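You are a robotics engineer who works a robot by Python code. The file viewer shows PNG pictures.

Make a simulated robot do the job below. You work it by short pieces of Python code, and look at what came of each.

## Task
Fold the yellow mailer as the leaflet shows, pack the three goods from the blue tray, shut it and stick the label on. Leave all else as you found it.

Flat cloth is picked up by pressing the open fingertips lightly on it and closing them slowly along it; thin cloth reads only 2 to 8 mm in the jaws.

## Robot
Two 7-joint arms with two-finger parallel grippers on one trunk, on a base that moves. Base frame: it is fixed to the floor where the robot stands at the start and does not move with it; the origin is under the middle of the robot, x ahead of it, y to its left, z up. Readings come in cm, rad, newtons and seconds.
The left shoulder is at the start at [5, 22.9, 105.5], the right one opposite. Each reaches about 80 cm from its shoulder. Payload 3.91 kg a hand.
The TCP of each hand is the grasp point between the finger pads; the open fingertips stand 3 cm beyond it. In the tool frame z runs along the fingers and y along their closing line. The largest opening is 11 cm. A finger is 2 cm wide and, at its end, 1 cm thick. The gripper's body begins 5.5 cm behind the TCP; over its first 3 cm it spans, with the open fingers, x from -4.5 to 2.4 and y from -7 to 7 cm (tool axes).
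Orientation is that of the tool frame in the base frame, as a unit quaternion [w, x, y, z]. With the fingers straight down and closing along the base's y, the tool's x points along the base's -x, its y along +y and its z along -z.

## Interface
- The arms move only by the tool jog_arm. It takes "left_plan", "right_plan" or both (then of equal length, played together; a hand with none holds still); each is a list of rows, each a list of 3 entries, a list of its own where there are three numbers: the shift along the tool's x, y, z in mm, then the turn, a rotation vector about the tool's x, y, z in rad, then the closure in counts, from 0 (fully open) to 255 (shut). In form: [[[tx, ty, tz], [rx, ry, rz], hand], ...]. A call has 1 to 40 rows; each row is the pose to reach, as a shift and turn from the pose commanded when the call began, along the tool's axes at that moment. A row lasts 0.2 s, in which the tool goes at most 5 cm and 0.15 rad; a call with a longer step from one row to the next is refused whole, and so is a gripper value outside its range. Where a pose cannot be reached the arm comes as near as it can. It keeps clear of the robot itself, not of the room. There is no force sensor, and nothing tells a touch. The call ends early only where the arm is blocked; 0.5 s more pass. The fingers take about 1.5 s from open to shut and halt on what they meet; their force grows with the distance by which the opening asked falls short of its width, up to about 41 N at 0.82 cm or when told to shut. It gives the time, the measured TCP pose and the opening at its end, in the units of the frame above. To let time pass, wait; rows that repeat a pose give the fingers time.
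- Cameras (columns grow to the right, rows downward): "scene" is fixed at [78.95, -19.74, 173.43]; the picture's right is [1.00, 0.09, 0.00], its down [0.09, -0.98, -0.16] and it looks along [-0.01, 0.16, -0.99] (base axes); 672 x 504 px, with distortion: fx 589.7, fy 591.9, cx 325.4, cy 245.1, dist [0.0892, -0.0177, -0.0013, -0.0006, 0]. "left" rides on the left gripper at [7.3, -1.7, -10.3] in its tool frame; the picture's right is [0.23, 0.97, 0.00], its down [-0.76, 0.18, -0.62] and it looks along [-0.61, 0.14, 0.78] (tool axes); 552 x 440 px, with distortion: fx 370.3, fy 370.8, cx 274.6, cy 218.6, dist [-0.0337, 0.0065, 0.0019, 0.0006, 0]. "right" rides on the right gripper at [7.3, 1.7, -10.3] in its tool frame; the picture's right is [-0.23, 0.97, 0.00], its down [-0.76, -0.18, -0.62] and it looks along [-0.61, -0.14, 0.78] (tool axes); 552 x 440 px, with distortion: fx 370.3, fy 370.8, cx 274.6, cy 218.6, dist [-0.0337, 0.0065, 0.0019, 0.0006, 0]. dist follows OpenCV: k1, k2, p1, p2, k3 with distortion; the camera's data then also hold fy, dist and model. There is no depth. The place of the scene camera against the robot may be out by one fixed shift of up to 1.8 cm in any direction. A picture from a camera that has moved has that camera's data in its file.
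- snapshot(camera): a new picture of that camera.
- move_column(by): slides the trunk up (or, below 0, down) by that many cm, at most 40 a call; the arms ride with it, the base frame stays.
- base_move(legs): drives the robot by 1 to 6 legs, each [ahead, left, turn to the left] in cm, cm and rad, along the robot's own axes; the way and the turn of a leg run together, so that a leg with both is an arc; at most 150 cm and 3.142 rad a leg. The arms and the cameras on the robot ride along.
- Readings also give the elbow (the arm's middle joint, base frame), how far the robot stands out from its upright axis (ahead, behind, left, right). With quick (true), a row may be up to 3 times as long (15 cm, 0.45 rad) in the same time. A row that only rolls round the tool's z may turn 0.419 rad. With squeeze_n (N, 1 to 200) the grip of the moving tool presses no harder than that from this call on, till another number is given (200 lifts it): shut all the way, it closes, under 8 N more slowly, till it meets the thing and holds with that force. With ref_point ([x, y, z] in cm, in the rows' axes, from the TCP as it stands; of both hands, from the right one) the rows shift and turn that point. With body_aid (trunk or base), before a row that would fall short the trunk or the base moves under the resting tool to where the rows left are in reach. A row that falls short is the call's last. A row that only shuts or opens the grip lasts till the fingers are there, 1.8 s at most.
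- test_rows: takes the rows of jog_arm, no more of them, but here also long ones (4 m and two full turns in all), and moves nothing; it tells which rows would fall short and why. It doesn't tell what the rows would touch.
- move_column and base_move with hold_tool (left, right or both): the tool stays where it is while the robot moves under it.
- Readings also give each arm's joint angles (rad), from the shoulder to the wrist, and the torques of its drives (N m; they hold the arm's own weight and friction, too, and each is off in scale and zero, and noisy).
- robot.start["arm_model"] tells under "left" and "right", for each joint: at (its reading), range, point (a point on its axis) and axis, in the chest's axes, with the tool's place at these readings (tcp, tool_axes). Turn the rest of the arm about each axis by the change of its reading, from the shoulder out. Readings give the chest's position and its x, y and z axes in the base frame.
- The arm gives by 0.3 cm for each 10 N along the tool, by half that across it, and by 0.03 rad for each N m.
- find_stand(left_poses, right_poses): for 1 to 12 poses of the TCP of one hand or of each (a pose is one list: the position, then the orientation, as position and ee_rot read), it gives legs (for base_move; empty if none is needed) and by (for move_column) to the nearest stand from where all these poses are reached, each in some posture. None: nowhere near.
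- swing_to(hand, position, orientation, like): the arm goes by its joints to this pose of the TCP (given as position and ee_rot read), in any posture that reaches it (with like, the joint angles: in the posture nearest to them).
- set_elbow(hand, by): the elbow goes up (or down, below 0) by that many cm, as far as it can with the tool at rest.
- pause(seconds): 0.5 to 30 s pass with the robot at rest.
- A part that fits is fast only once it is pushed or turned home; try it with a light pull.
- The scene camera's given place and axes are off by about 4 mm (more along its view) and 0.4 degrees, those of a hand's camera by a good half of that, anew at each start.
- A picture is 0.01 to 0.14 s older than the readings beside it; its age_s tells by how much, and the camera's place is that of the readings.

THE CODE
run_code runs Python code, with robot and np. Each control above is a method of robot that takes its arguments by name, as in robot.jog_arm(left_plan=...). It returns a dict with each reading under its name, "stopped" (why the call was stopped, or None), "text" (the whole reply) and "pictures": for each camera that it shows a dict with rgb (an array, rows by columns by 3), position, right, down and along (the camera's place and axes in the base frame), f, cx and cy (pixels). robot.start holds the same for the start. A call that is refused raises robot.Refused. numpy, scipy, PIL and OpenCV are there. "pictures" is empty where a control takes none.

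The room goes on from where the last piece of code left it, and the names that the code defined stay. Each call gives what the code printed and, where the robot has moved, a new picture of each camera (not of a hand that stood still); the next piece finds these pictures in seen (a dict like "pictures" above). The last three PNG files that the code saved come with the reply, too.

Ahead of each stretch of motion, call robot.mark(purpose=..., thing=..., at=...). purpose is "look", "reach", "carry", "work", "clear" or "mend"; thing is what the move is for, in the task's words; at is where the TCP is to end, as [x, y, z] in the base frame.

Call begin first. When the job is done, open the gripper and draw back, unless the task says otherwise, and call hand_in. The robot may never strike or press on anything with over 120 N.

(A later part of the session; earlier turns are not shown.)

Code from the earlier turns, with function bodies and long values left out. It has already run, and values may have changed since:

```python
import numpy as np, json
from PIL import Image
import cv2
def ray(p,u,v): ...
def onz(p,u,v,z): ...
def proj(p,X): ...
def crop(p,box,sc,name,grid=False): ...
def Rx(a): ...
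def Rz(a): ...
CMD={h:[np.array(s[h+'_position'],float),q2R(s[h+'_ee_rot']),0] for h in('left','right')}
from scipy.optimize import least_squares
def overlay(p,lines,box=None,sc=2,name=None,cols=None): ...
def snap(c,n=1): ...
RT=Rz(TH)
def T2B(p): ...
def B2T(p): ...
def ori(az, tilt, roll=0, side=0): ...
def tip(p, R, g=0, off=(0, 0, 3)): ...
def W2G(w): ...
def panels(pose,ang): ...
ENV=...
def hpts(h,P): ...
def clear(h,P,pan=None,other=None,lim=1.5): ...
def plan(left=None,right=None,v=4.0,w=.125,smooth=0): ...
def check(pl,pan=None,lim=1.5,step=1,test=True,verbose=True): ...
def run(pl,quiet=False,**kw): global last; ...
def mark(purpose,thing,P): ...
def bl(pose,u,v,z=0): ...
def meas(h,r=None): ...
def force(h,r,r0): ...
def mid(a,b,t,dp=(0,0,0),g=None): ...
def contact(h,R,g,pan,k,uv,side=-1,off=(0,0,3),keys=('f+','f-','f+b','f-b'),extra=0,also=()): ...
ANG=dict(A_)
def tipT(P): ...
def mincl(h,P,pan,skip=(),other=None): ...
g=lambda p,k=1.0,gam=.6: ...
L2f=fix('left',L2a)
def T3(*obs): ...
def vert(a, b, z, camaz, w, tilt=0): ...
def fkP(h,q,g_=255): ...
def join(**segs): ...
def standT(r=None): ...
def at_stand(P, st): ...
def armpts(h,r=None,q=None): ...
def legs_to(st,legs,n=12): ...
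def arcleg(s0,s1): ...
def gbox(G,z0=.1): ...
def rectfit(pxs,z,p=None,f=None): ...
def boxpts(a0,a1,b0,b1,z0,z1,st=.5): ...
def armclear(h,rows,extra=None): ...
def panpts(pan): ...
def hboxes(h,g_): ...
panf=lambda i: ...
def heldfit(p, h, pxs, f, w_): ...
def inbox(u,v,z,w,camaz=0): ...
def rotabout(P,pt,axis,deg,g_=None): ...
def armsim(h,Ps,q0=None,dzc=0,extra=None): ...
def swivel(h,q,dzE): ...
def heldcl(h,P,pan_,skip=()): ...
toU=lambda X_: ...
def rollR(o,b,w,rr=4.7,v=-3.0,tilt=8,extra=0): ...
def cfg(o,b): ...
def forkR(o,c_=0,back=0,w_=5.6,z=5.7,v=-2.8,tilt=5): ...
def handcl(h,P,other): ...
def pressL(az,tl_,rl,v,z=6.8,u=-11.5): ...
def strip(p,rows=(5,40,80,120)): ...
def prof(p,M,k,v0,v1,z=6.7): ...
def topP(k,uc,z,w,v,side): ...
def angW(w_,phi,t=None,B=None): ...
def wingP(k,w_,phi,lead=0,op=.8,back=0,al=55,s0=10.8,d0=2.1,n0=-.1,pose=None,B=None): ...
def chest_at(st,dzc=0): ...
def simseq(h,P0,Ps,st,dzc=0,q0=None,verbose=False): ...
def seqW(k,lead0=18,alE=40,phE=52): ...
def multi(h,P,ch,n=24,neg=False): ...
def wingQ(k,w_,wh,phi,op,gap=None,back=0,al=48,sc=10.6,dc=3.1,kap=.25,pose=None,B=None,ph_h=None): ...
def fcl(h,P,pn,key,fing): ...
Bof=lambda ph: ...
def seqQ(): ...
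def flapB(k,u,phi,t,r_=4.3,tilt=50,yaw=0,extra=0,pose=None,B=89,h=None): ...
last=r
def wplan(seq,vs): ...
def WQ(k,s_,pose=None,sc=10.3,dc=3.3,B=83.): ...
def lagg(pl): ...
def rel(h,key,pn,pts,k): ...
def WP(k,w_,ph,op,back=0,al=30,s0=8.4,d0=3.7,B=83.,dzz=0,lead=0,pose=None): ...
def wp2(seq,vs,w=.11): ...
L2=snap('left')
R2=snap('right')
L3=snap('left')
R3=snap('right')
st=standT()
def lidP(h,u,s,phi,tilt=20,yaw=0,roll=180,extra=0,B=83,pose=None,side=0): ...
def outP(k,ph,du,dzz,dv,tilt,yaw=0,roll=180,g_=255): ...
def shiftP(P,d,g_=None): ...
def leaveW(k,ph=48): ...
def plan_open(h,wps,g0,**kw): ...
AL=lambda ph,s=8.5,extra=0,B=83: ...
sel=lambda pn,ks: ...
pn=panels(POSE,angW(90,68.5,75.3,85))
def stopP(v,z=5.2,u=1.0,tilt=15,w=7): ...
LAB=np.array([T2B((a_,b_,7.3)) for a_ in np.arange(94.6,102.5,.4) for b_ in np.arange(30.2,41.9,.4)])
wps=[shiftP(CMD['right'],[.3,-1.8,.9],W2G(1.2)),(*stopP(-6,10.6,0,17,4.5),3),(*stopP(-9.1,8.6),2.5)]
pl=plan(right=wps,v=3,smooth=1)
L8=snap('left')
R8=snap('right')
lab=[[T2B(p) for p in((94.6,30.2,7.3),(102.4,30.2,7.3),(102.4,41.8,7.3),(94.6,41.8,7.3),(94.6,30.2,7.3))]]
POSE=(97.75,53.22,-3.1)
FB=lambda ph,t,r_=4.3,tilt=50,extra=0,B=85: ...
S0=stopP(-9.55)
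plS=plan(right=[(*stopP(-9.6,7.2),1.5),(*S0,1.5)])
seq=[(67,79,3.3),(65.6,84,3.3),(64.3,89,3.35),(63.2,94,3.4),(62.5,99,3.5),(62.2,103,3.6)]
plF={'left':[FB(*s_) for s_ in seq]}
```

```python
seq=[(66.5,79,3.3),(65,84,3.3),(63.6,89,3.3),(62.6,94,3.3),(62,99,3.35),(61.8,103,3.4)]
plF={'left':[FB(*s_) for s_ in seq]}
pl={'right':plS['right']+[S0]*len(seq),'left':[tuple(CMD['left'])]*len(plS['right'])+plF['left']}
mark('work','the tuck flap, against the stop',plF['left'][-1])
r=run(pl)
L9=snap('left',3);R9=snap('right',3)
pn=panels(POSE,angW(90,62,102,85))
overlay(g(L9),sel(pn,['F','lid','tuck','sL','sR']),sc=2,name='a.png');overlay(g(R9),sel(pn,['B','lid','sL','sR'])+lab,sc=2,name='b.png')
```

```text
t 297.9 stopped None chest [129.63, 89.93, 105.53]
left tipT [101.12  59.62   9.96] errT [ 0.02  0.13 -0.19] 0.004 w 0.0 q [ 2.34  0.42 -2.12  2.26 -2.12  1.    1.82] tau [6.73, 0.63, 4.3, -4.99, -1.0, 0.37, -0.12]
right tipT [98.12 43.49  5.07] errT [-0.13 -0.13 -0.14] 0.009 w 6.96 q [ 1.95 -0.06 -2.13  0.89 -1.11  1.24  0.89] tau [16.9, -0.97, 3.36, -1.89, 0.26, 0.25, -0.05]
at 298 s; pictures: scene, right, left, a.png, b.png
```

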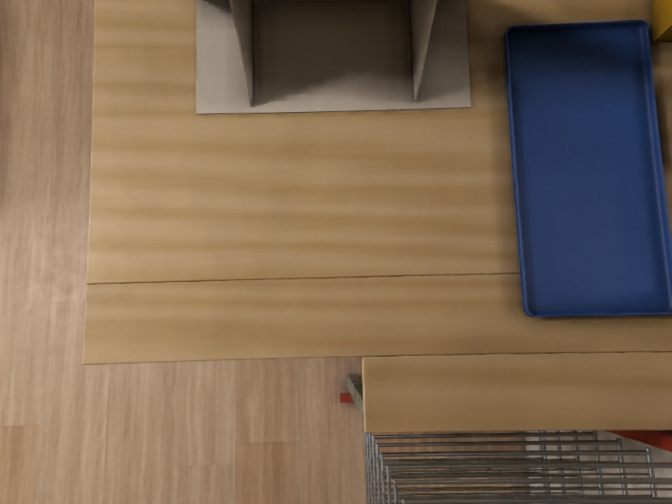

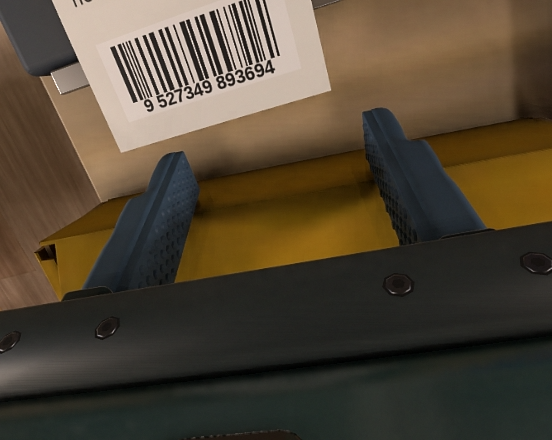

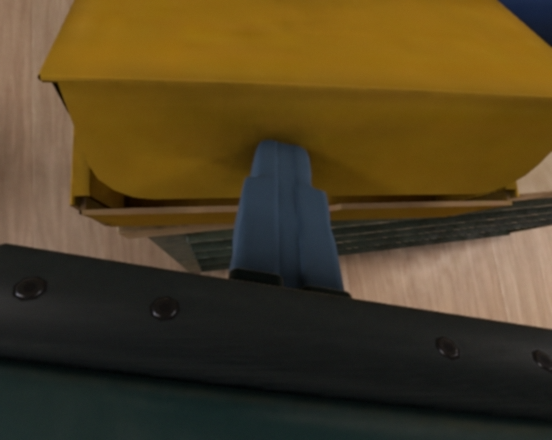

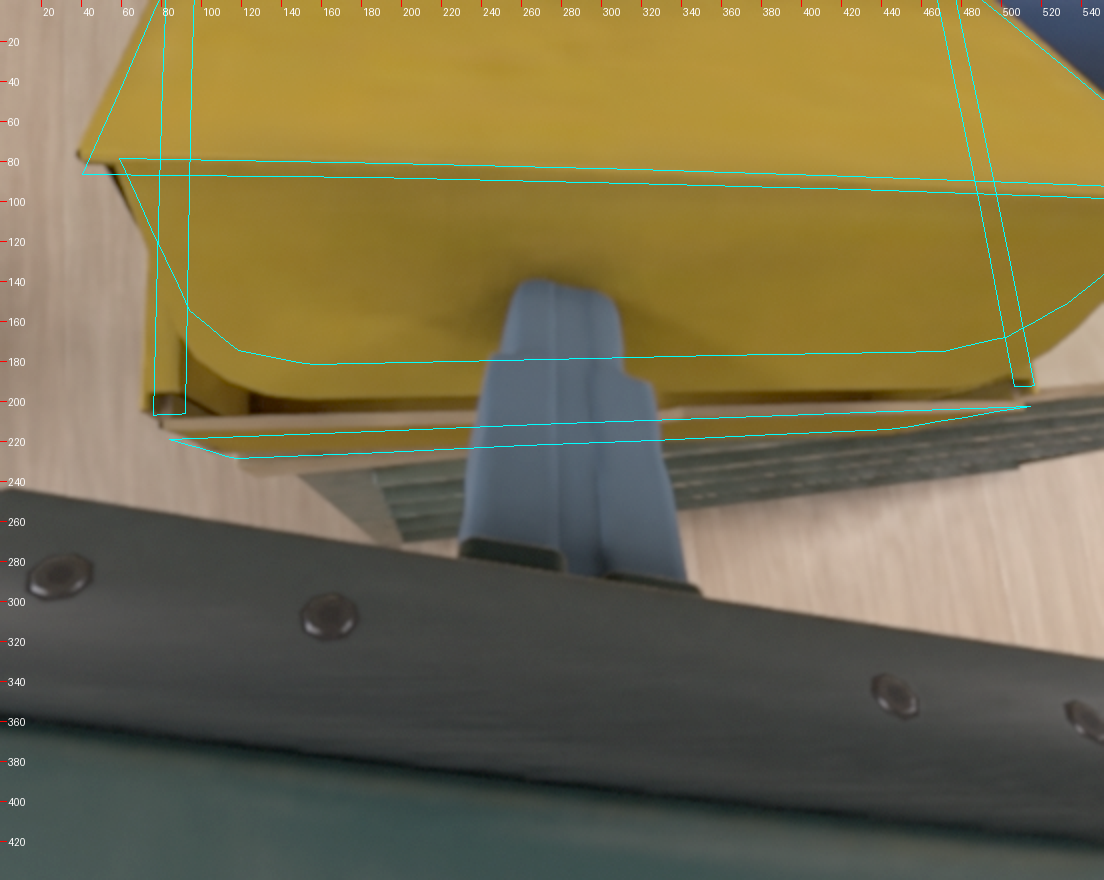

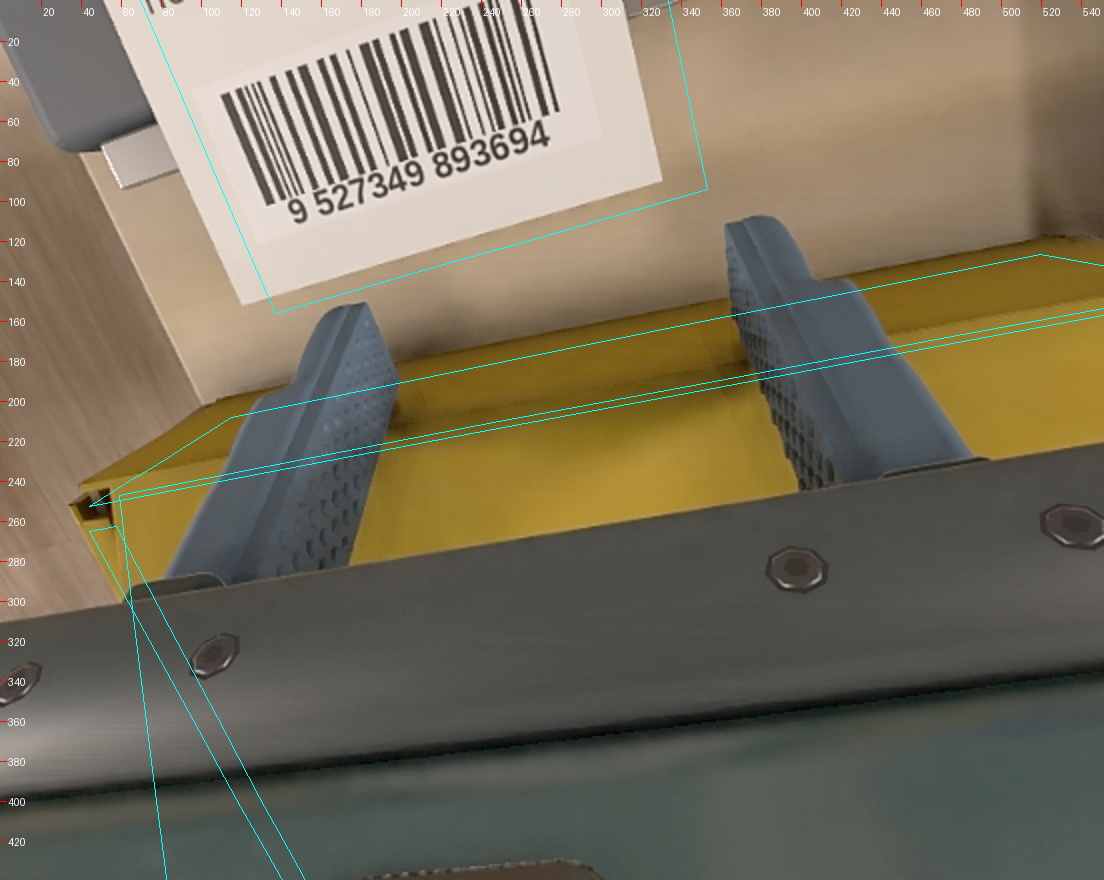

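```python
crop(g(L9,1.3),(30,60,200,240),6,'a.png',10);crop(g(L9,1.3),(380,70,552,230),6,'b.png',10)
```

```text
at 298 s; pictures: a.png, b.png
```

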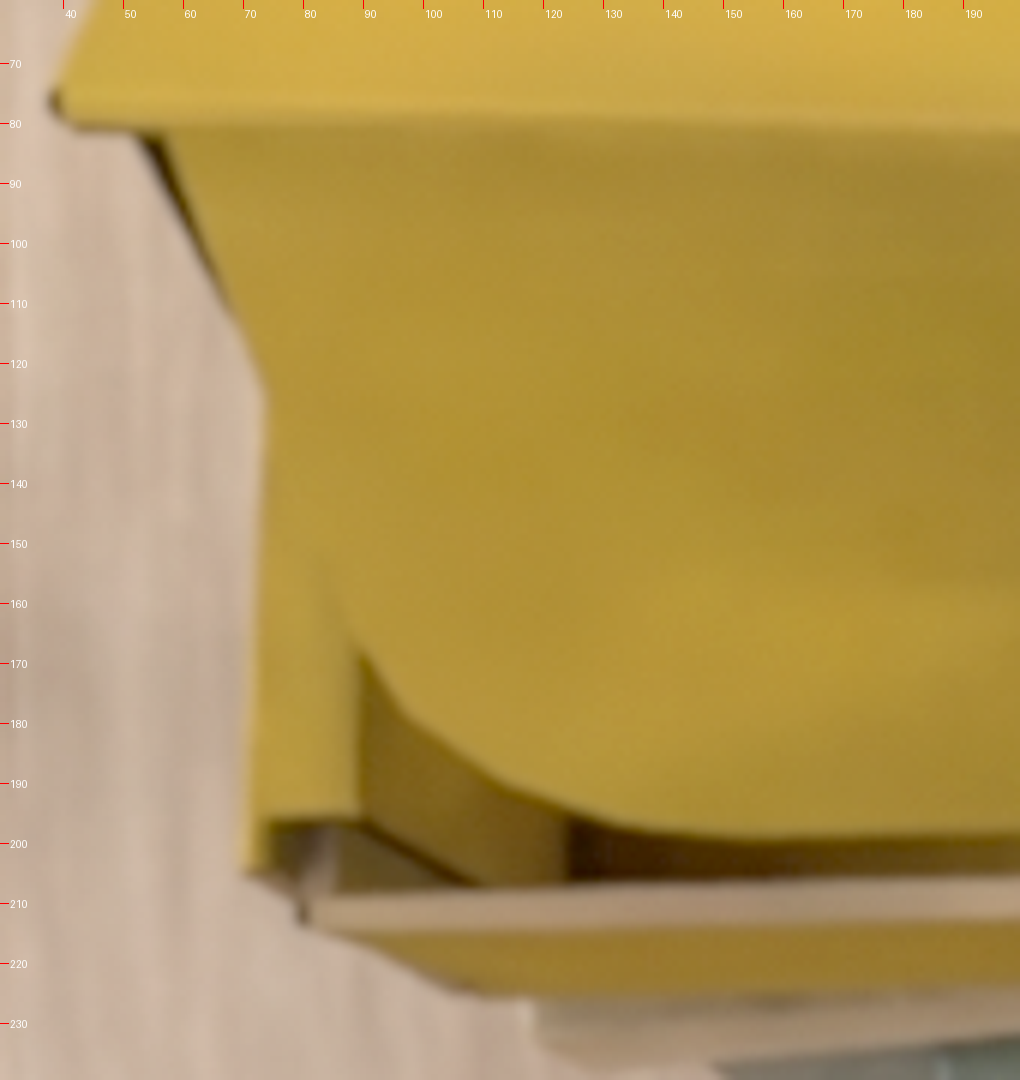

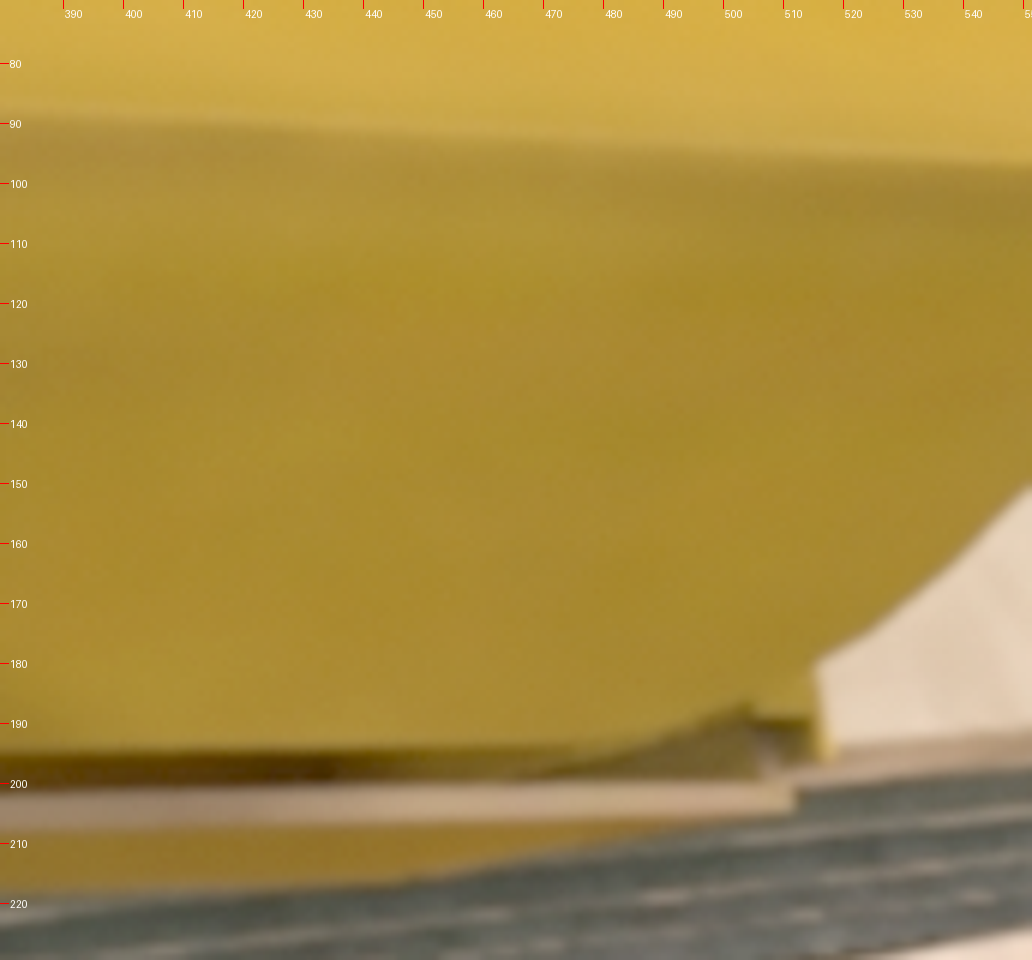

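```python
POSE=(97.8,52.95,-3.3)
seq=[(62.5,106,3.4),(64.5,107,3.4),(67.5,106,3.4),(70.5,104,3.4),(73.5,101,3.4),(76,98.5,3.4)]
pl={'left':[FB(*s_) for s_ in seq]}
print(tipT(CMD['left']))
for s_,P in zip(seq,pl['left']):
    p_=panels(POSE,angW(90,s_[0],s_[1],85));print(s_,tipT(P),mincl('left',P,p_,skip=('tuck',)),handcl('left',P,S0),(np.linalg.inv(p_['base'][0])@p_['tuck'][0]@[0,-34.55,0,1]).round(2))
check(pl,None,lim=1)
```

```text
[101.1  59.5  10.2]
(62.5, 106, 3.4) [101.2  59.1   9.9] (2.1, 'f-/lid') (7.7, 'cam') [0.   5.99 7.14 1.  ]
(64.5, 107, 3.4) [101.2  59.2   9.4] (2.0, 'f-/lid') (7.9, 'cam') [-0.    5.91  6.63  1.  ]
(67.5, 106, 3.4) [101.2  59.4   8.7] (1.5, 'f+/F') (8.2, 'cam') [-0.    6.01  5.92  1.  ]
(70.5, 104, 3.4) [101.2  59.6   7.9] (0.7, 'f+/F') (8.6, 'cam') [-0.    6.18  5.2   1.  ]
(73.5, 101, 3.4) [101.2  59.8   7.2] (0.0, 'f+/F') (9.0, 'cam') [-0.    6.41  4.47  1.  ]
(76, 98.5, 3.4) [101.2  60.    6.6] (-0.4, 'f-/F') (9.3, 'cam') [-0.    6.58  3.86  1.  ]
left rows 6 min joint margin 0.22 end q [ 2.25  0.39 -2.15  2.29 -2.26  1.03  1.92]
every row is in reach
at 298 s; pictures: scene
```

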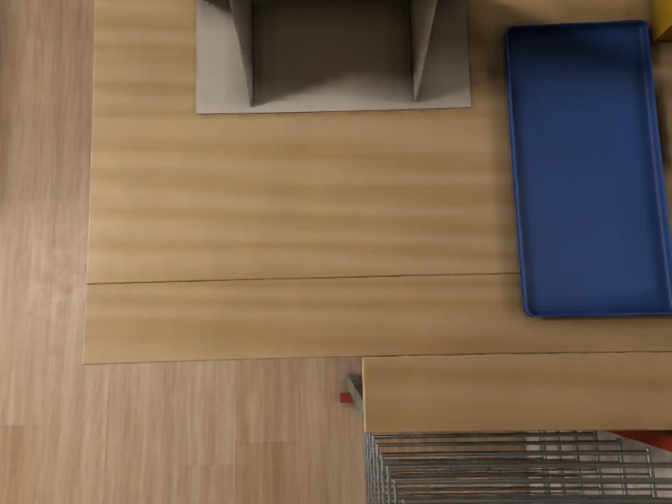

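```python
seq=[(62.5,106,3.4),(64.5,107.5,3.4),(67,107.5,3.4),(69.5,107,3.4),(71.5,106,3.4)]
pl={'left':[FB(*s_) for s_ in seq]}
print([mincl('left',P,panels(POSE,angW(90,s_[0],s_[1],85)),skip=('tuck',)) for s_,P in zip(seq,pl['left'])],tipT(pl['left'][-1]))
mark('work','the tuck flap, into the front wall',pl['left'][-1])
r=run(pl)
L10=snap('left',3);R10=snap('right',3)
pn=panels(POSE,angW(90,71.5,103,85))
overlay(g(L10,1.2),sel(pn,['F','lid','tuck','sL','sR']),sc=2,name='a.png')
```

```text
[(2.1, 'f-/lid'), (2.0, 'f-/lid'), (1.6, 'f+/F'), (1.0, 'f+/F'), (0.5, 'f+/F')] [101.2  59.5   7.6]
t 299.3 stopped None chest [129.62, 89.93, 105.53]
left tipT [101.15  59.62   7.63] errT [-0.04  0.12  0.  ] 0.004 w 0.0 q [ 2.26  0.41 -2.14  2.28 -2.23  1.02  1.88] tau [6.9, 1.9, 3.71, -4.22, -0.81, 0.71, 0.0]
right tipT [98.12 43.47  5.08] errT [-0.13 -0.15 -0.13] 0.01 w 6.96 q [ 1.95 -0.06 -2.13  0.89 -1.11  1.24  0.89] tau [16.28, -0.87, 3.75, -1.78, 0.34, 0.37, -0.1]
at 299 s; pictures: scene, left, a.png
```

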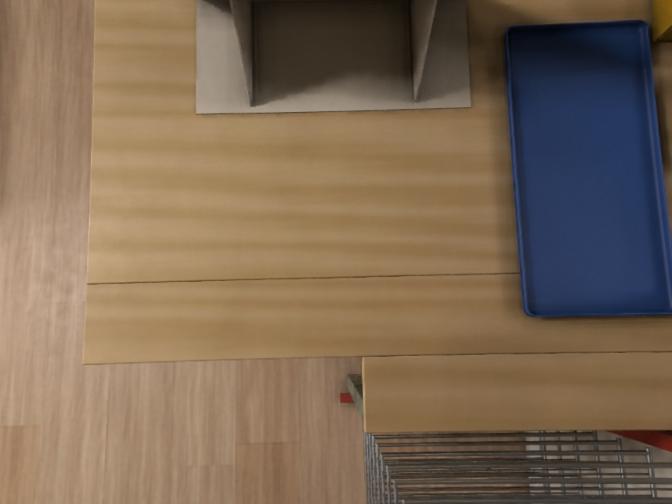

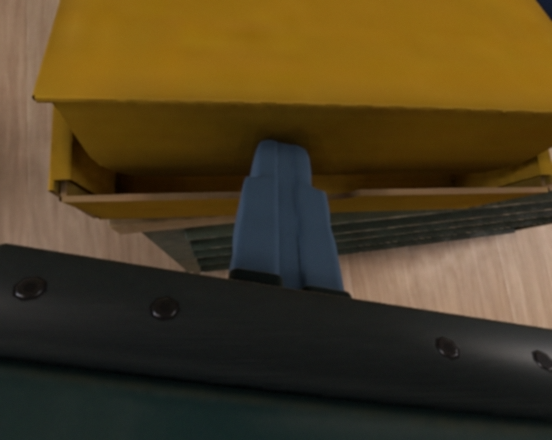

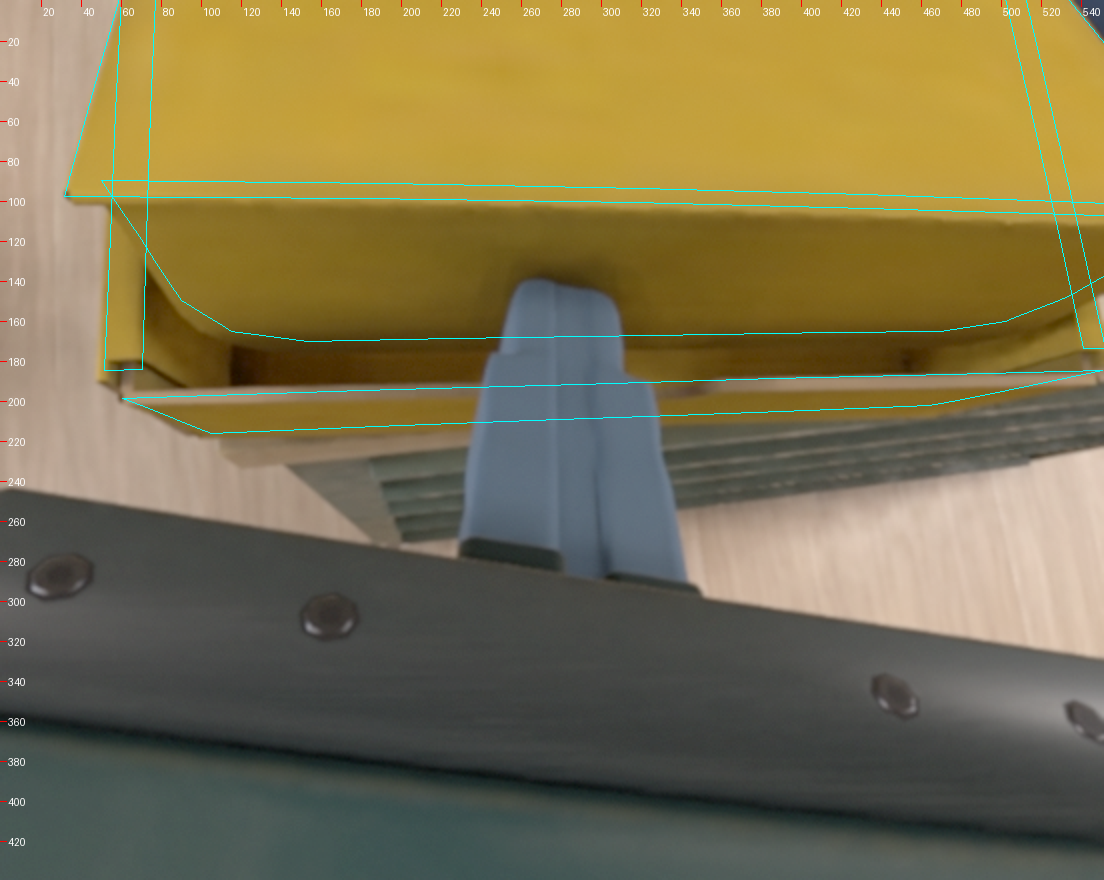

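```python
POSE=(97.75,53.0,-3.4)
Rl=CMD['left'][1]
def LT(u,v,z,R=None,g_=255): return tip(bl(POSE,u,v,z),R or Rl,g_)
Rp=ori(POSE[2]-90-12,42,180)
LP=lambda ph,s=12,extra=0,u=1.5:contact('left',Rp,255,panels(POSE,angW(90,ph,90,85)),'lid',(u,-13.95-s),extra=extra)
wps=[(*LT(3,8.4,8.05),1),(*LT(2.8,8.7,10.2),2),(*mid(LT(2.4,7.7,12.7),LT(2.4,7.7,12.7,Rp),.6),2),(*LT(1.8,5.3,12.9,Rp),2),(*LP(72),1.5),(*LP(80),1.1),(*LP(87),1),(*LP(92),.7)]
pl=plan(left=wps)
p_=panels(POSE,angW(90,72,88,85))
for P in pl['left']:print(tipT(P),mincl('left',P,p_),handcl('left',P,S0))
print(mincl('left',pl['left'][-1],panels(POSE,angW(90,92,88,85)),skip=('lid',)))
check(pl,None,lim=1)
```

```text
[101.2  60.4   7.9] (0.3, 'f-/tuck') (9.4, 'cam')
[101.2  61.2   8.3] (1.2, 'f-/tuck') (10.1, 'cam')
[101.1  61.5  10.2] (2.0, 'f-/lid') (9.8, 'cam')
[100.8  60.9  11.8] (2.1, 'f-/lid') (8.0, 'cam')
[100.4  59.8  12.8] (2.0, 'f-/lid') (6.0, 'cam')
[99.9 58.1 12.9] (1.4, 'f-/tuck') (3.7, 'cam')
[99.6 57.1 11.9] (0.8, 'f+/tuck') (2.8, 'cam')
[99.4 56.  11. ] (0.2, 'f+/lid') (2.1, 'cam')
[99.5 56.4 10. ] (-0.5, 'f+/lid') (2.6, 'cam')
[99.5 56.6  9.1] (-0.5, 'f+/lid') (3.2, 'cam')
[99.5 56.8  8.1] (-0.5, 'f-b/lid') (3.6, 'cam')
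[99.5 56.9  7.4] (-0.6, 'f-b/tuck') (3.8, 'cam')
[99.5 57.   6.7] (-0.7, 'f-b/tuck') (4.1, 'cam')
(1.2, 'f+/tuck')
left rows 13 min joint margin 0.18 end q [ 2.25  0.33 -2.13  2.07 -1.96  0.92  1.66]
every row is in reach
at 299 s; pictures: scene
```

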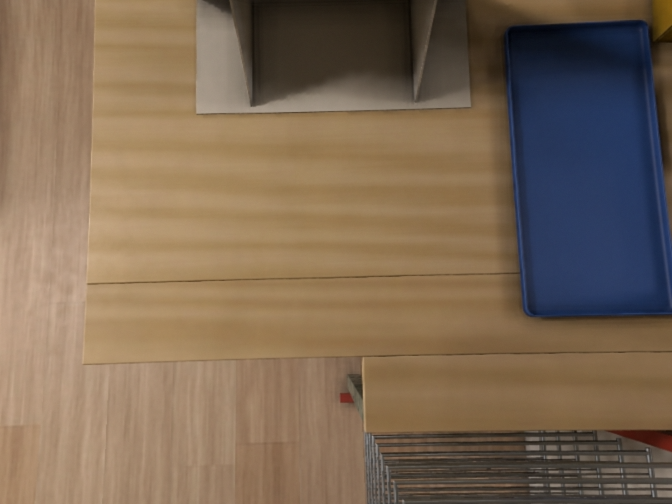

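```python
Rp=Rl
wps=[(*LT(3,8.4,8.05),1),(*LT(2.9,8.7,10.2),2),(*LT(2.6,7.7,12.7),2),(*LT(2.2,5.3,12.9),2),(*LP(72,u=2),1.5),(*LP(80,u=2),1.1),(*LP(87,u=2),1),(*LP(92,u=2),.7)]
pl=plan(left=wps)
for P in pl['left']:print(tipT(P),mincl('left',P,p_),handcl('left',P,S0))
Y=armpts('right')[:16];print('forearm',min(np.linalg.norm(hpts('left',P)[:,None]-Y[None],axis=2).min() for P in pl['left']))
ok=min(handcl('left',P,S0)[0] for P in pl['left'])>3
if ok:
    mark('work','the lid, pressed shut',pl['left'][-1])
    r0=last;r=run(pl);print(force('left',r,r0))
    L11=snap('left',3);R11=snap('right',3)
    pn=panels(POSE,angW(90,91,88,85))
    overlay(g(L11,1.1),sel(pn,['F','lid','sL','sR']),sc=2,name='a.png');overlay(g(R11),sel(pn,['B','lid','sL','sR']),sc=2,name='b.png')
```

```text
[101.2  60.4   7.9] (0.2, 'f-/tuck') (9.4, 'cam')
[101.2  61.2   8.2] (1.1, 'f-/tuck') (10.1, 'cam')
[101.2  61.5  10.1] (1.9, 'f-/lid') (9.8, 'cam')
[100.9  60.9  11.8] (2.2, 'f-/lid') (8.8, 'cam')
[100.6  59.7  12.8] (1.8, 'f-/lid') (7.4, 'cam')
[100.2  58.   12.8] (1.2, 'f-/tuck') (5.7, 'cam')
[100.1  56.9  11.9] (0.7, 'f+/lid') (4.8, 'cam')
[99.9 56.  11. ] (0.1, 'f+/lid') (4.2, 'cam')
[100.   56.3  10.1] (-0.5, 'f-/lid') (4.7, 'cam')
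[100.   56.6   9.1] (-0.5, 'f-/lid') (5.3, 'cam')
[100.   56.8   8.2] (-0.4, 'f-b/lid') (5.6, 'cam')
[100.   56.9   7.5] (-0.4, 'f-b/tuck') (5.9, 'cam')
[100.   56.9   6.8] (-0.5, 'f-b/tuck') (6.1, 'cam')
forearm 8.097526465027569
t 302.4 stopped None chest [129.63, 89.94, 105.62]
left tipT [99.9  56.76  6.95] errT [-0.08 -0.16  0.12] 0.006 w 0.0 q [ 2.22  0.36 -2.15  2.17 -2.25  0.98  1.86] tau [6.03, -0.27, 3.42, -1.59, 0.18, -0.02, -0.06]
right tipT [98.11 43.64  5.1 ] errT [-0.13  0.02 -0.1 ] 0.007 w 6.96 q [ 1.95 -0.06 -2.13  0.89 -1.11  1.24  0.88] tau [16.77, -0.06, 2.83, -2.5, -0.01, 0.01, 0.0]
[-0.7  6.  -1.6]
at 302 s; pictures: scene, left, a.png, b.png
```

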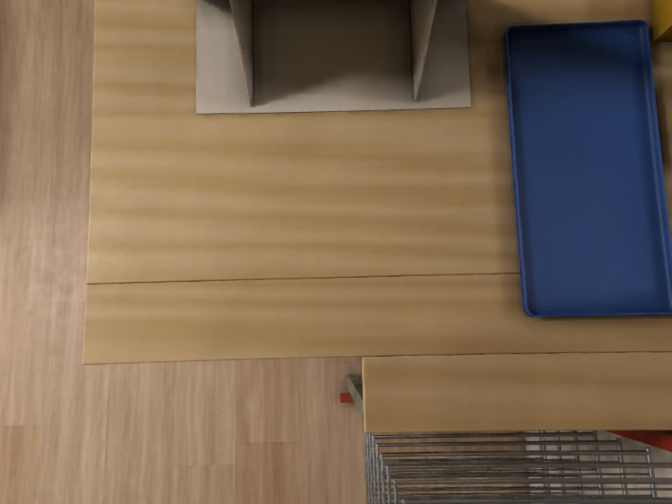

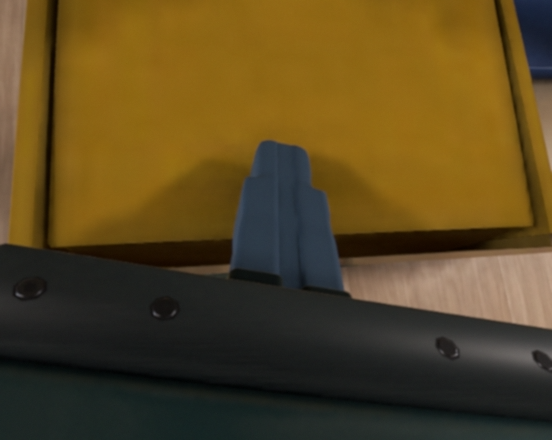

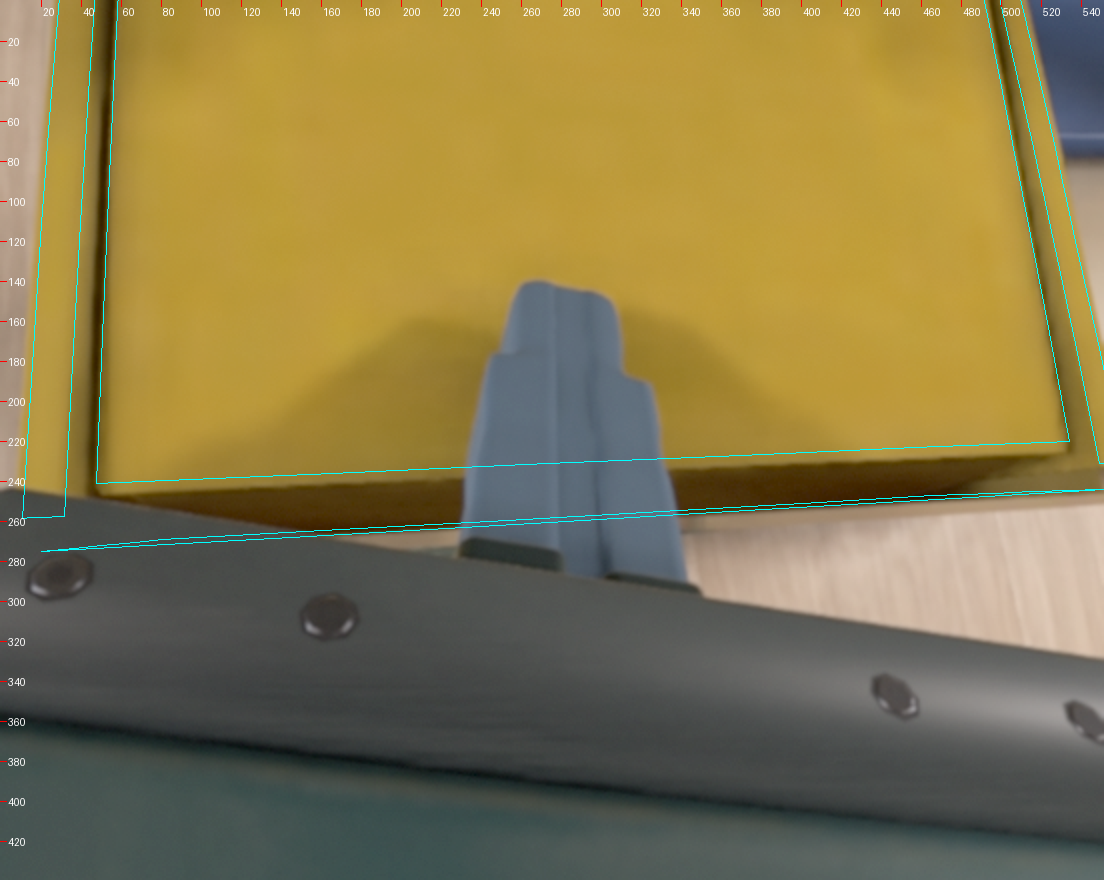

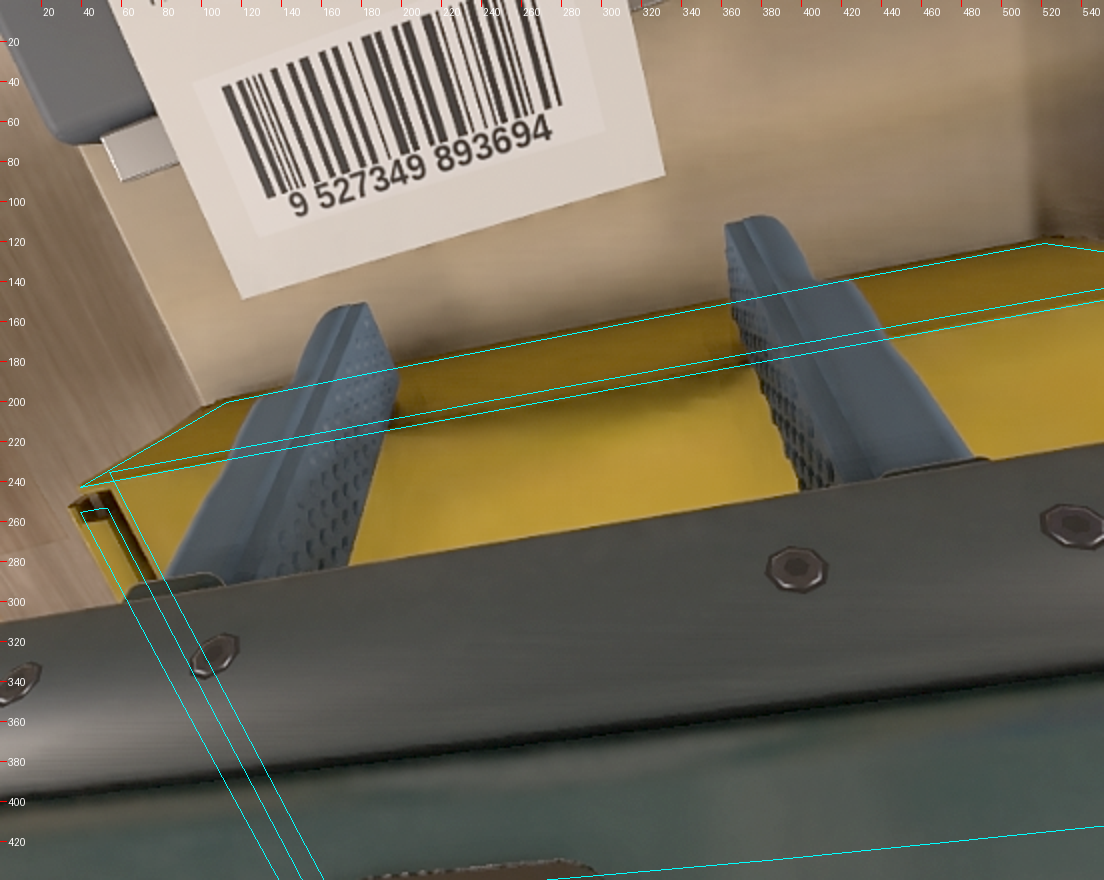

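```python
pics={k:v for k,v in globals().items() if isinstance(v,dict) and 'rgb' in v and 'position' in v}
E=T2B((45,41,15))
for k,v in pics.items():
    p=B2T(v['position']);al=RT.inv().apply(v['along'])
    uvL=proj(v,T2B((99,36,7.3)))[0];dL=(T2B((99,36,7.3))-v['position'])@v['along']
    vis=0<uvL[0]<v['rgb'].shape[1] and 0<uvL[1]<260 and dL>0
    print(k,p.round(0),al.round(1),'LABEL %s %.0f'%(uvL.round(),dL) if vis else '',end=' | ')
import os;print([f for f in os.listdir('.') if f.endswith('png')])
```

```text
p [88. 60. 14.] [-0.1 -0.7 -0.7]  | S [35.  2. 87.] [-0.   0.2 -1. ]  | Rr [81. 49. 34.] [-0.   0.2 -1. ]  | L [115.  48.  34.] [ 0.   0.2 -1. ]  | L1 [113.  48.  30.] [-0.   0.2 -1. ]  | R1 [83. 49. 30.] [ 0.   0.2 -1. ]  | S1 [35.  2. 87.] [-0.   0.2 -1. ]  | L2 [111.  57.  28.] [-0.2 -0.2 -1. ] LABEL [441.   2.] 25 | L2a [15. 79. 45.] [ 0.4 -0.5 -0.8] LABEL [52. 50.] 81 | S1raw [36.  2. 87.] [ 0.   0.2 -1. ]  | R0f [-11.  13.  25.] [ 0.6 -0.2 -0.8]  | L0f [-8. 40. 27.] [ 0.6  0.1 -0.8]  | Sx [35.  2. 87.] [-0.   0.2 -1. ]  | Rx_ [ 11. -35.  -2.] [-0.1  1.   0.1]  | R1f [-14.   7.  49.] [ 0.9 -0.2 -0.3] LABEL [460. 181.] 111 | Lx [ 8. 35. 21.] [-0.1  0.  -1. ]  | Sa [35.  2. 87.] [-0.   0.2 -1. ]  | La [-1. 13. 11.] [ 0.8  0.2 -0.6]  | Ra_ [17. -3. 18.] [-0.1  0.3 -1. ]  | Sb [35.  2. 87.] [-0.   0.2 -1. ]  | ps [35.  2. 87.] [-0.   0.2 -1. ]  | pl_ [-4. 21. 19.] [ 0.7  0.2 -0.7]  | L0 [115.  48.  34.] [ 0.   0.2 -1. ]  | R0 [81. 49. 34.] [-0.   0.2 -1. ]  | p8 [-3. 21. 13.] [ 0.7  0.2 -0.6]  | p9 [-3. 21. 13.] [ 0.7  0.2 -0.6]  | p10 [-3. 21. 13.] [ 0.7  0.2 -0.7]  | p11 [-4. 21. 19.] [ 0.7  0.2 -0.7]  | p12 [-4. 21. 19.] [ 0.7  0.2 -0.7]  | Rg [ 8. -1. 36.] [ 0.5  0.3 -0.8]  | Sg [35.  2. 87.] [-0.   0.2 -1. ]  | L2f [15. 79. 45.] [ 0.4 -0.5 -0.8] LABEL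 [52. 51.] 81 | L1f [-11.  47.  49.] [ 0.9 -0.1 -0.3] LABEL [271. 215.] 118 | L3 [111.  64.  22.] [-0.2 -0.5 -0.8] LABEL [410.  36.] 29 | L4 [111.  67.  19.] [-0.2 -0.6 -0.8] LABEL [398.  50.] 30 | L5 [111.  67.  19.] [-0.2 -0.6 -0.8] LABEL [398.  48.] 30 | L6 [105.  66.  31.] [-0.2 -0.2 -1. ]  | R1g [84. 42. 25.] [-0.6 -0.3 -0.8]  | S1g [35.  2. 87.] [-0.   0.2 -1. ]  | po [84. 55. 23.] [-0.6 -0.1 -0.8]  | Rgr [105.  53.  14.] [-0.8  0.1 -0.6]  | Lslot [97. 53. 14.] [ 0.6  0.1 -0.8]  | Rsl [111.  53.  14.] [-0.8  0.1 -0.6]  | Rp0 [88. 60. 15.] [-0.1 -0.7 -0.7]  | Rp1 [88. 60. 14.] [-0.1 -0.7 -0.7]  | Rp2 [88. 60. 14.] [-0.1 -0.7 -0.7]  | Rp3 [91. 63. 19.] [-0.2 -0.7 -0.7]  | Rred [99. 53. 14.] [-0.6  0.1 -0.7]  | RW0 [75. 41. 33.] [ 0.2  0.3 -0.9]  | LW0 [121.  40.  33.] [-0.2  0.3 -0.9]  | RW1 [81. 55. 30.] [ 0.2 -0.1 -1. ]  | LW1 [115.  54.  30.] [-0.2 -0.1 -1. ]  | RW2 [83. 58. 28.] [ 0.2 -0.1 -1. ]  | LW2 [113.  57.  28.] [-0.2 -0.1 -1. ]  | RW3 [81. 49. 34.] [-0.   0.2 -1. ]  | LW3 [115.  48.  34.] [ 0.   0.2 -1. ]  | R2 [86. 58. 27.] [ 0.1 -0.2 -1. ] LABEL [77.  3.] 25 | R3 [86. 65. 22.] [ 0.1 -0.5 -0.8] LABEL [111.  37.] 29 | R4 [86. 67. 19.] [ 0.1 -0.6 -0.7] LABEL [127.  52.] 30 | R5 [95. 50. 28.] [-0.   0.3 -1. ]  | R6 [95. 50. 28.] [-0.   0.3 -1. ]  | L7 [104.  66.  24.] [-0.2 -0.2 -1. ]  | R7 [95. 51. 26.] [-0.   0.3 -1. ]  | L8 [104.  66.  24.] [-0.2 -0.2 -1. ]  | R8 [96. 41. 23.] [ 0.2  0.4 -0.9]  | L9 [104.  64.  24.] [-0.2 -0.2 -1. ]  | R9 [96. 40. 20.] [ 0.2  0.4 -0.9]  | L10 [104.  64.  22.] [-0.2 -0.2 -1. ]  | R10 [96. 40. 20.] [ 0.2  0.4 -0.9]  | L11 [103.  62.  21.] [-0.2 -0.2 -1. ]  | R11 [96. 40. 20.] [ 0.2  0.4 -0.9]  | ['r.png', 'a.png', 'c.png', 's.png', 'h.png', 'tmp.png', 'p.png', 'fl.png', 'l.png', 'z.png', 'scene0.png', 'left1.png', 'right1.png',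 'r2.png', 'q.png', 'o.png', 'b.png']
at 302 s; pictures: none, as the robot has not moved
```

```python
def stack(ims,name):
    W=sum(i.width for i in ims);H=max(i.height for i in ims);o=Image.new('RGB',(W,H));x=0
    for i in ims:o.paste(i,(x,0));x+=i.width
    o.save(name)
cr=lambda p,box,sc:Image.fromarray(p['rgb']).crop(box).resize(((box[2]-box[0])*sc,(box[3]-box[1])*sc),Image.BICUBIC)
crop(g(L2f,1,.8),(0,0,552,300),3,'a.png')
stack([cr(g(L2,1,.8),(320,0,552,120),3),cr(g(L3,1,.8),(290,0,552,120),3)],'b.png')
stack([cr(g(R2,1,.8),(0,0,200,100),3),cr(g(R3,1,.8),(0,0,200,100),3),cr(g(R8,1,.8),(30,0,360,130),2)],'c.png')
```

```text
at 302 s; pictures: a.png, b.png, c.png
```

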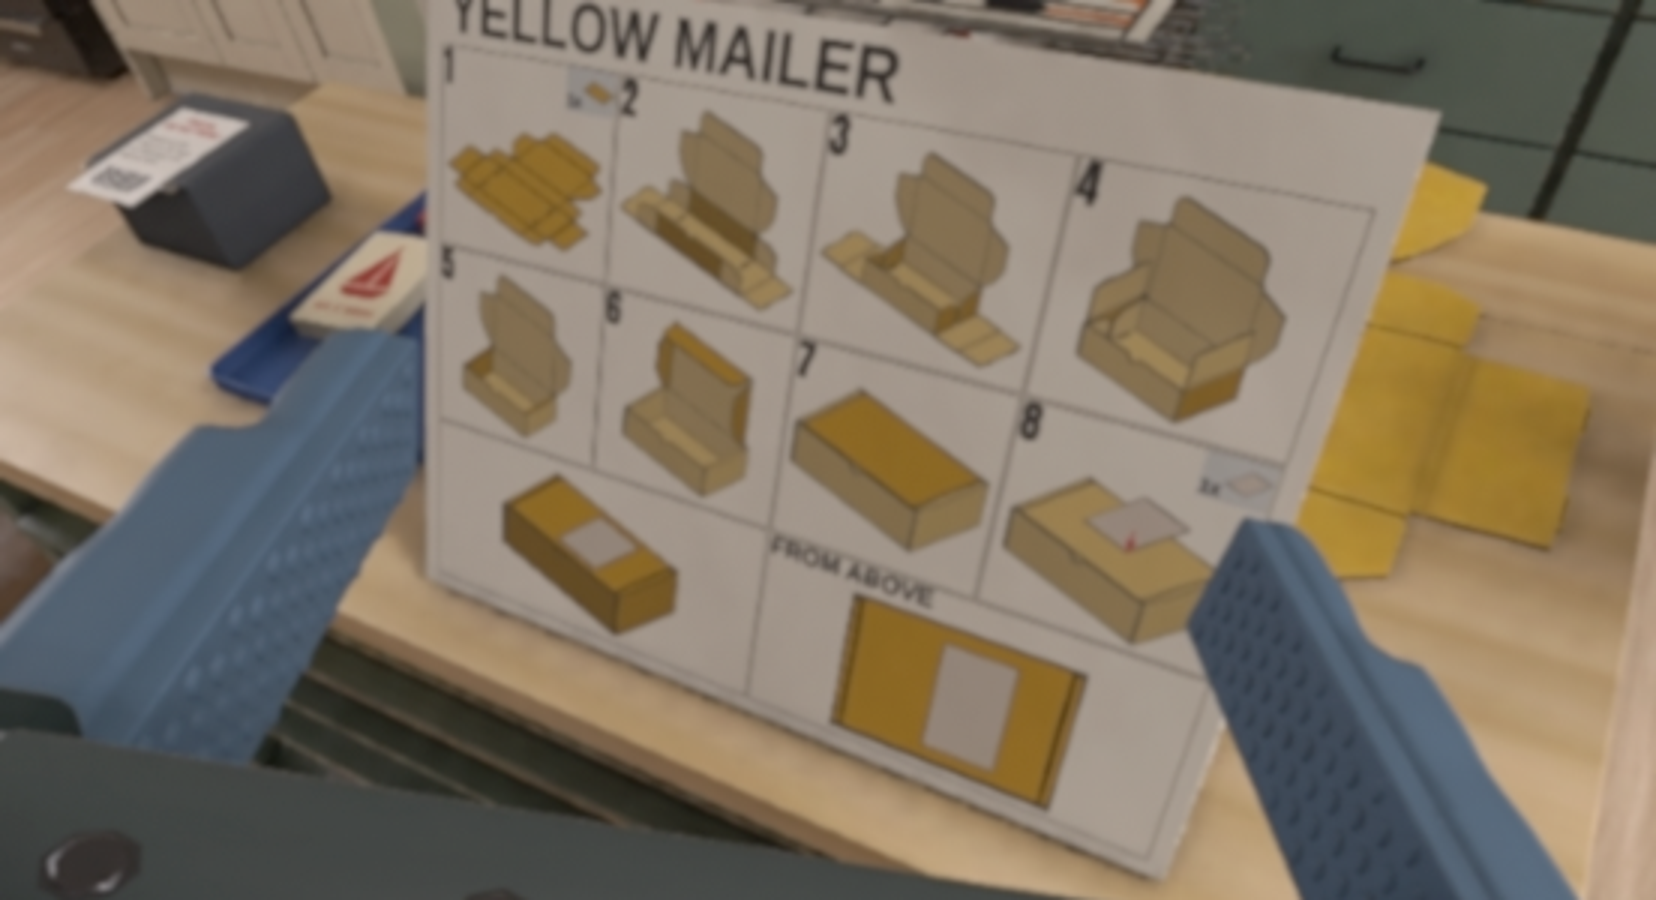

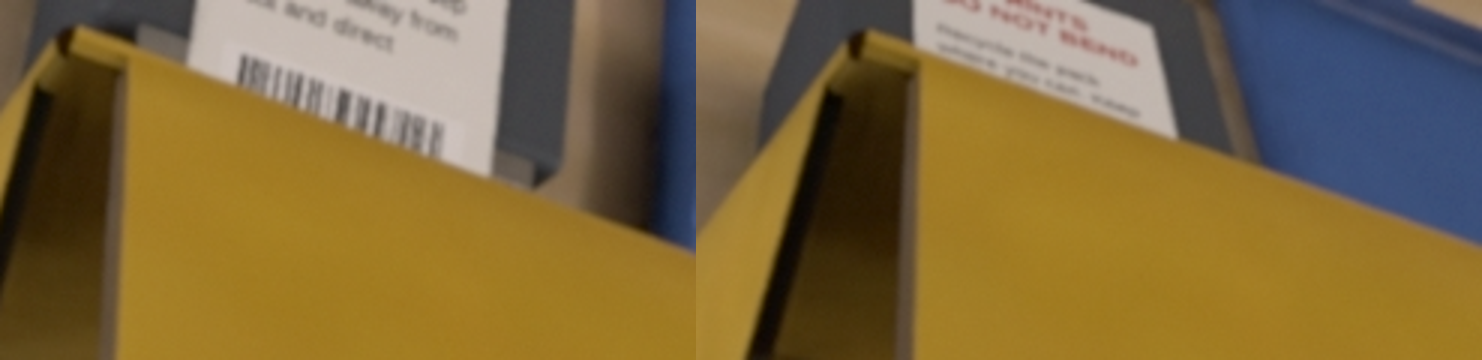

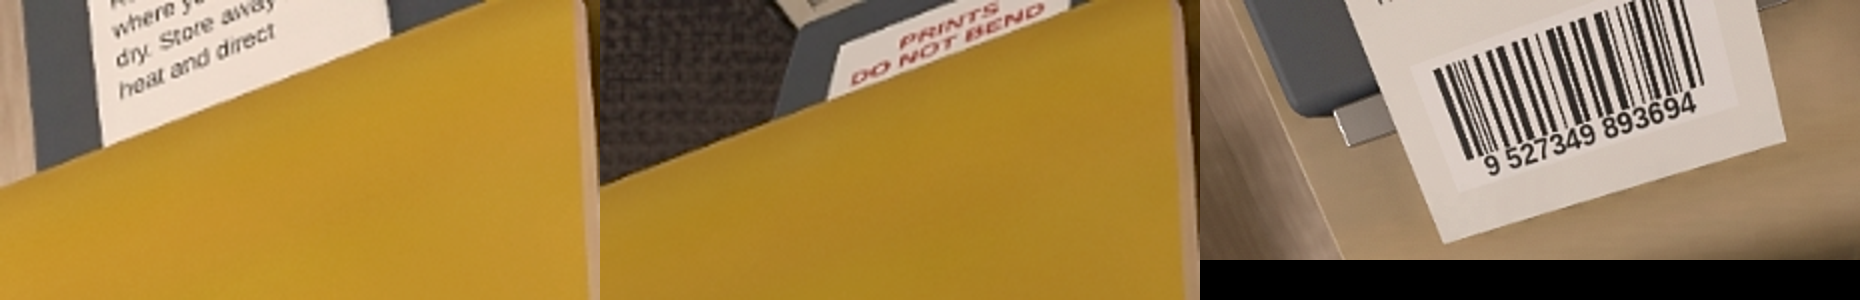

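```python
def labM(x):
    M=np.eye(4);M[:3,:3]=(RT*Rz(x[2])*Rx(x[4])).as_matrix();M[:3,3]=T2B([x[0],x[1],x[3]]);return M   # origin: middle of the near (+b) edge
c3=lambda x0,y0,sc:(lambda x,y:(x0+x/sc-.5,y0+y/sc-.5))
f1=c3(320,0,3);f2=c3(0,0,3);f3=c3(290,0,3)
# corner index: sx=+1 is the +a side, t=0 near, t=1 far
cobs=[(R8,1,0,(151.3,121.2),1),(R8,-1,0,(322.3,69.8),1),(R9,1,0,(120.3,151.6),1),(R9,-1,0,(330.4,89.8),1),(R3,1,1,f2(240,45),1),
      (L2f,1,0,f2(68,188),.7),(L2f,-1,0,f2(145,207),.7),(L2f,-1,1,f2(250,121),.7),(L2f,1,1,f2(172,107),.7)]
eobs=[(L2,1,f1(197,2)),(L2,1,f1(188,66)),(L2,-1,f1(510,2)),(L2,-1,f1(492,170)),(R2,1,f2(92,2)),(R2,1,f2(102,144)),(R2,-1,f2(390,32)),(L3,1,f3(216,2)),(L3,1,f3(218,52)),(L3,-1,f3(452,17)),(L3,-1,f3(482,136)),(R8,1,(103.5,1)),(R8,-1,(307,1)),(R9,1,(54,1)),(R9,-1,(310.5,1))]
def lres(x):
    M=labM(x);o=[]
    for p,sx,t,px,w_ in cobs:o+=list((proj(p,(M@[sx*x[5]/2,-t*x[6],0,1])[:3])[0]-px)*w_)
    for p,sx,px in eobs:
        A3=(M@[sx*x[5]/2,0,0,1])[:3];B3=(M@[sx*x[5]/2,-x[6],0,1])[:3];c0,d=ray(p,*px);n=np.cross(B3-A3,A3-c0);n/=np.linalg.norm(n);o.append(d@n/np.linalg.norm(d)*p['f'])
    return np.array(o)
so=least_squares(lres,[99,41.5,0,7.3,0,7.8,11.6],loss='soft_l1',f_scale=2);XL=so.x;print(XL.round(2),so.fun.round(1))
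so2=least_squares(lambda z:lres([*z[:4],0,*z[4:]]),[99,41.5,0,7.3,7.8,11.6],loss='soft_l1',f_scale=2);print(so2.x.round(2),so2.fun.round(1))
for z in(7.0,7.3):print(z,[B2T(onz(p,*px,86.3+z)).round(1) for p,px in((R8,(103,72.5)),(R9,(60.5,93.5)),(R8,(96.5,55)),(R9,(50.5,71.5)),(R9,(322,7)))])
print(T3((R8,(103,72.5)),(R9,(60.5,93.5))))
# leaflet
Hh=cv2.getPerspectiveTransform(np.float32([(857,595),(1087,676),(1047,807),(833,721)]),np.float32([(-12.1,7.55),(12.1,7.55),(12.1,-7.55),(-12.1,-7.55)]))
print(cv2.perspectiveTransform(np.float32([[(944,645),(1018,671),(993,771),(922,744)]]),Hh).round(2))
```

```text
[ 9.912e+01  4.144e+01 -1.000e-02  7.210e+00  1.000e-01  7.690e+00
  1.128e+01] [ 0.2  0.8  1.2  1.2 -0.2 -1.  -0.5 -0.8 -0.7  0.1 -0.6 -0.9 -3.1 -1.
 -0.4  0.5  2.4  0.3  0.1 -0.4 -1.1 -0.8 -1.2 -0.3  0.6  0.8  0.7 -0.1
 -0.7  0.1  0.8  0.1 -0.2]
[ 9.912e+01  4.144e+01 -3.000e-02  7.200e+00  7.690e+00  1.127e+01] [ 0.2  0.8  1.2  1.2 -0.1 -1.1 -0.5 -0.8 -0.8  0.  -0.5 -0.9 -3.  -1.
 -0.4  0.5  2.3  0.3  0.  -0.4 -1.1 -0.8 -1.3 -0.3  0.6  0.8  0.7  0.
 -0.7  0.1  0.8  0.1 -0.2]
7.0 [array([104.3,  38.9,   7. ]), array([104.3,  39. ,   7. ]), array([104.2,  38.2,   7. ]), array([104.3,  38.3,   7. ]), array([95. , 39.1,  7. ])]
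7.3 [array([104.1,  39. ,   7.3]), array([104.1,  39. ,   7.3]), array([104.1,  38.3,   7.3]), array([104.1,  38.3,   7.3]), array([95. , 39.1,  7.3])]
(array([104.2,  39. ,   7.1]), [0.04, 0.04])
[[[-2.03  5.55]
  [ 5.73  5.61]
  [ 5.95 -5.96]
  [-1.9  -6.1 ]]]
at 302 s; pictures: none, as the robot has not moved
```

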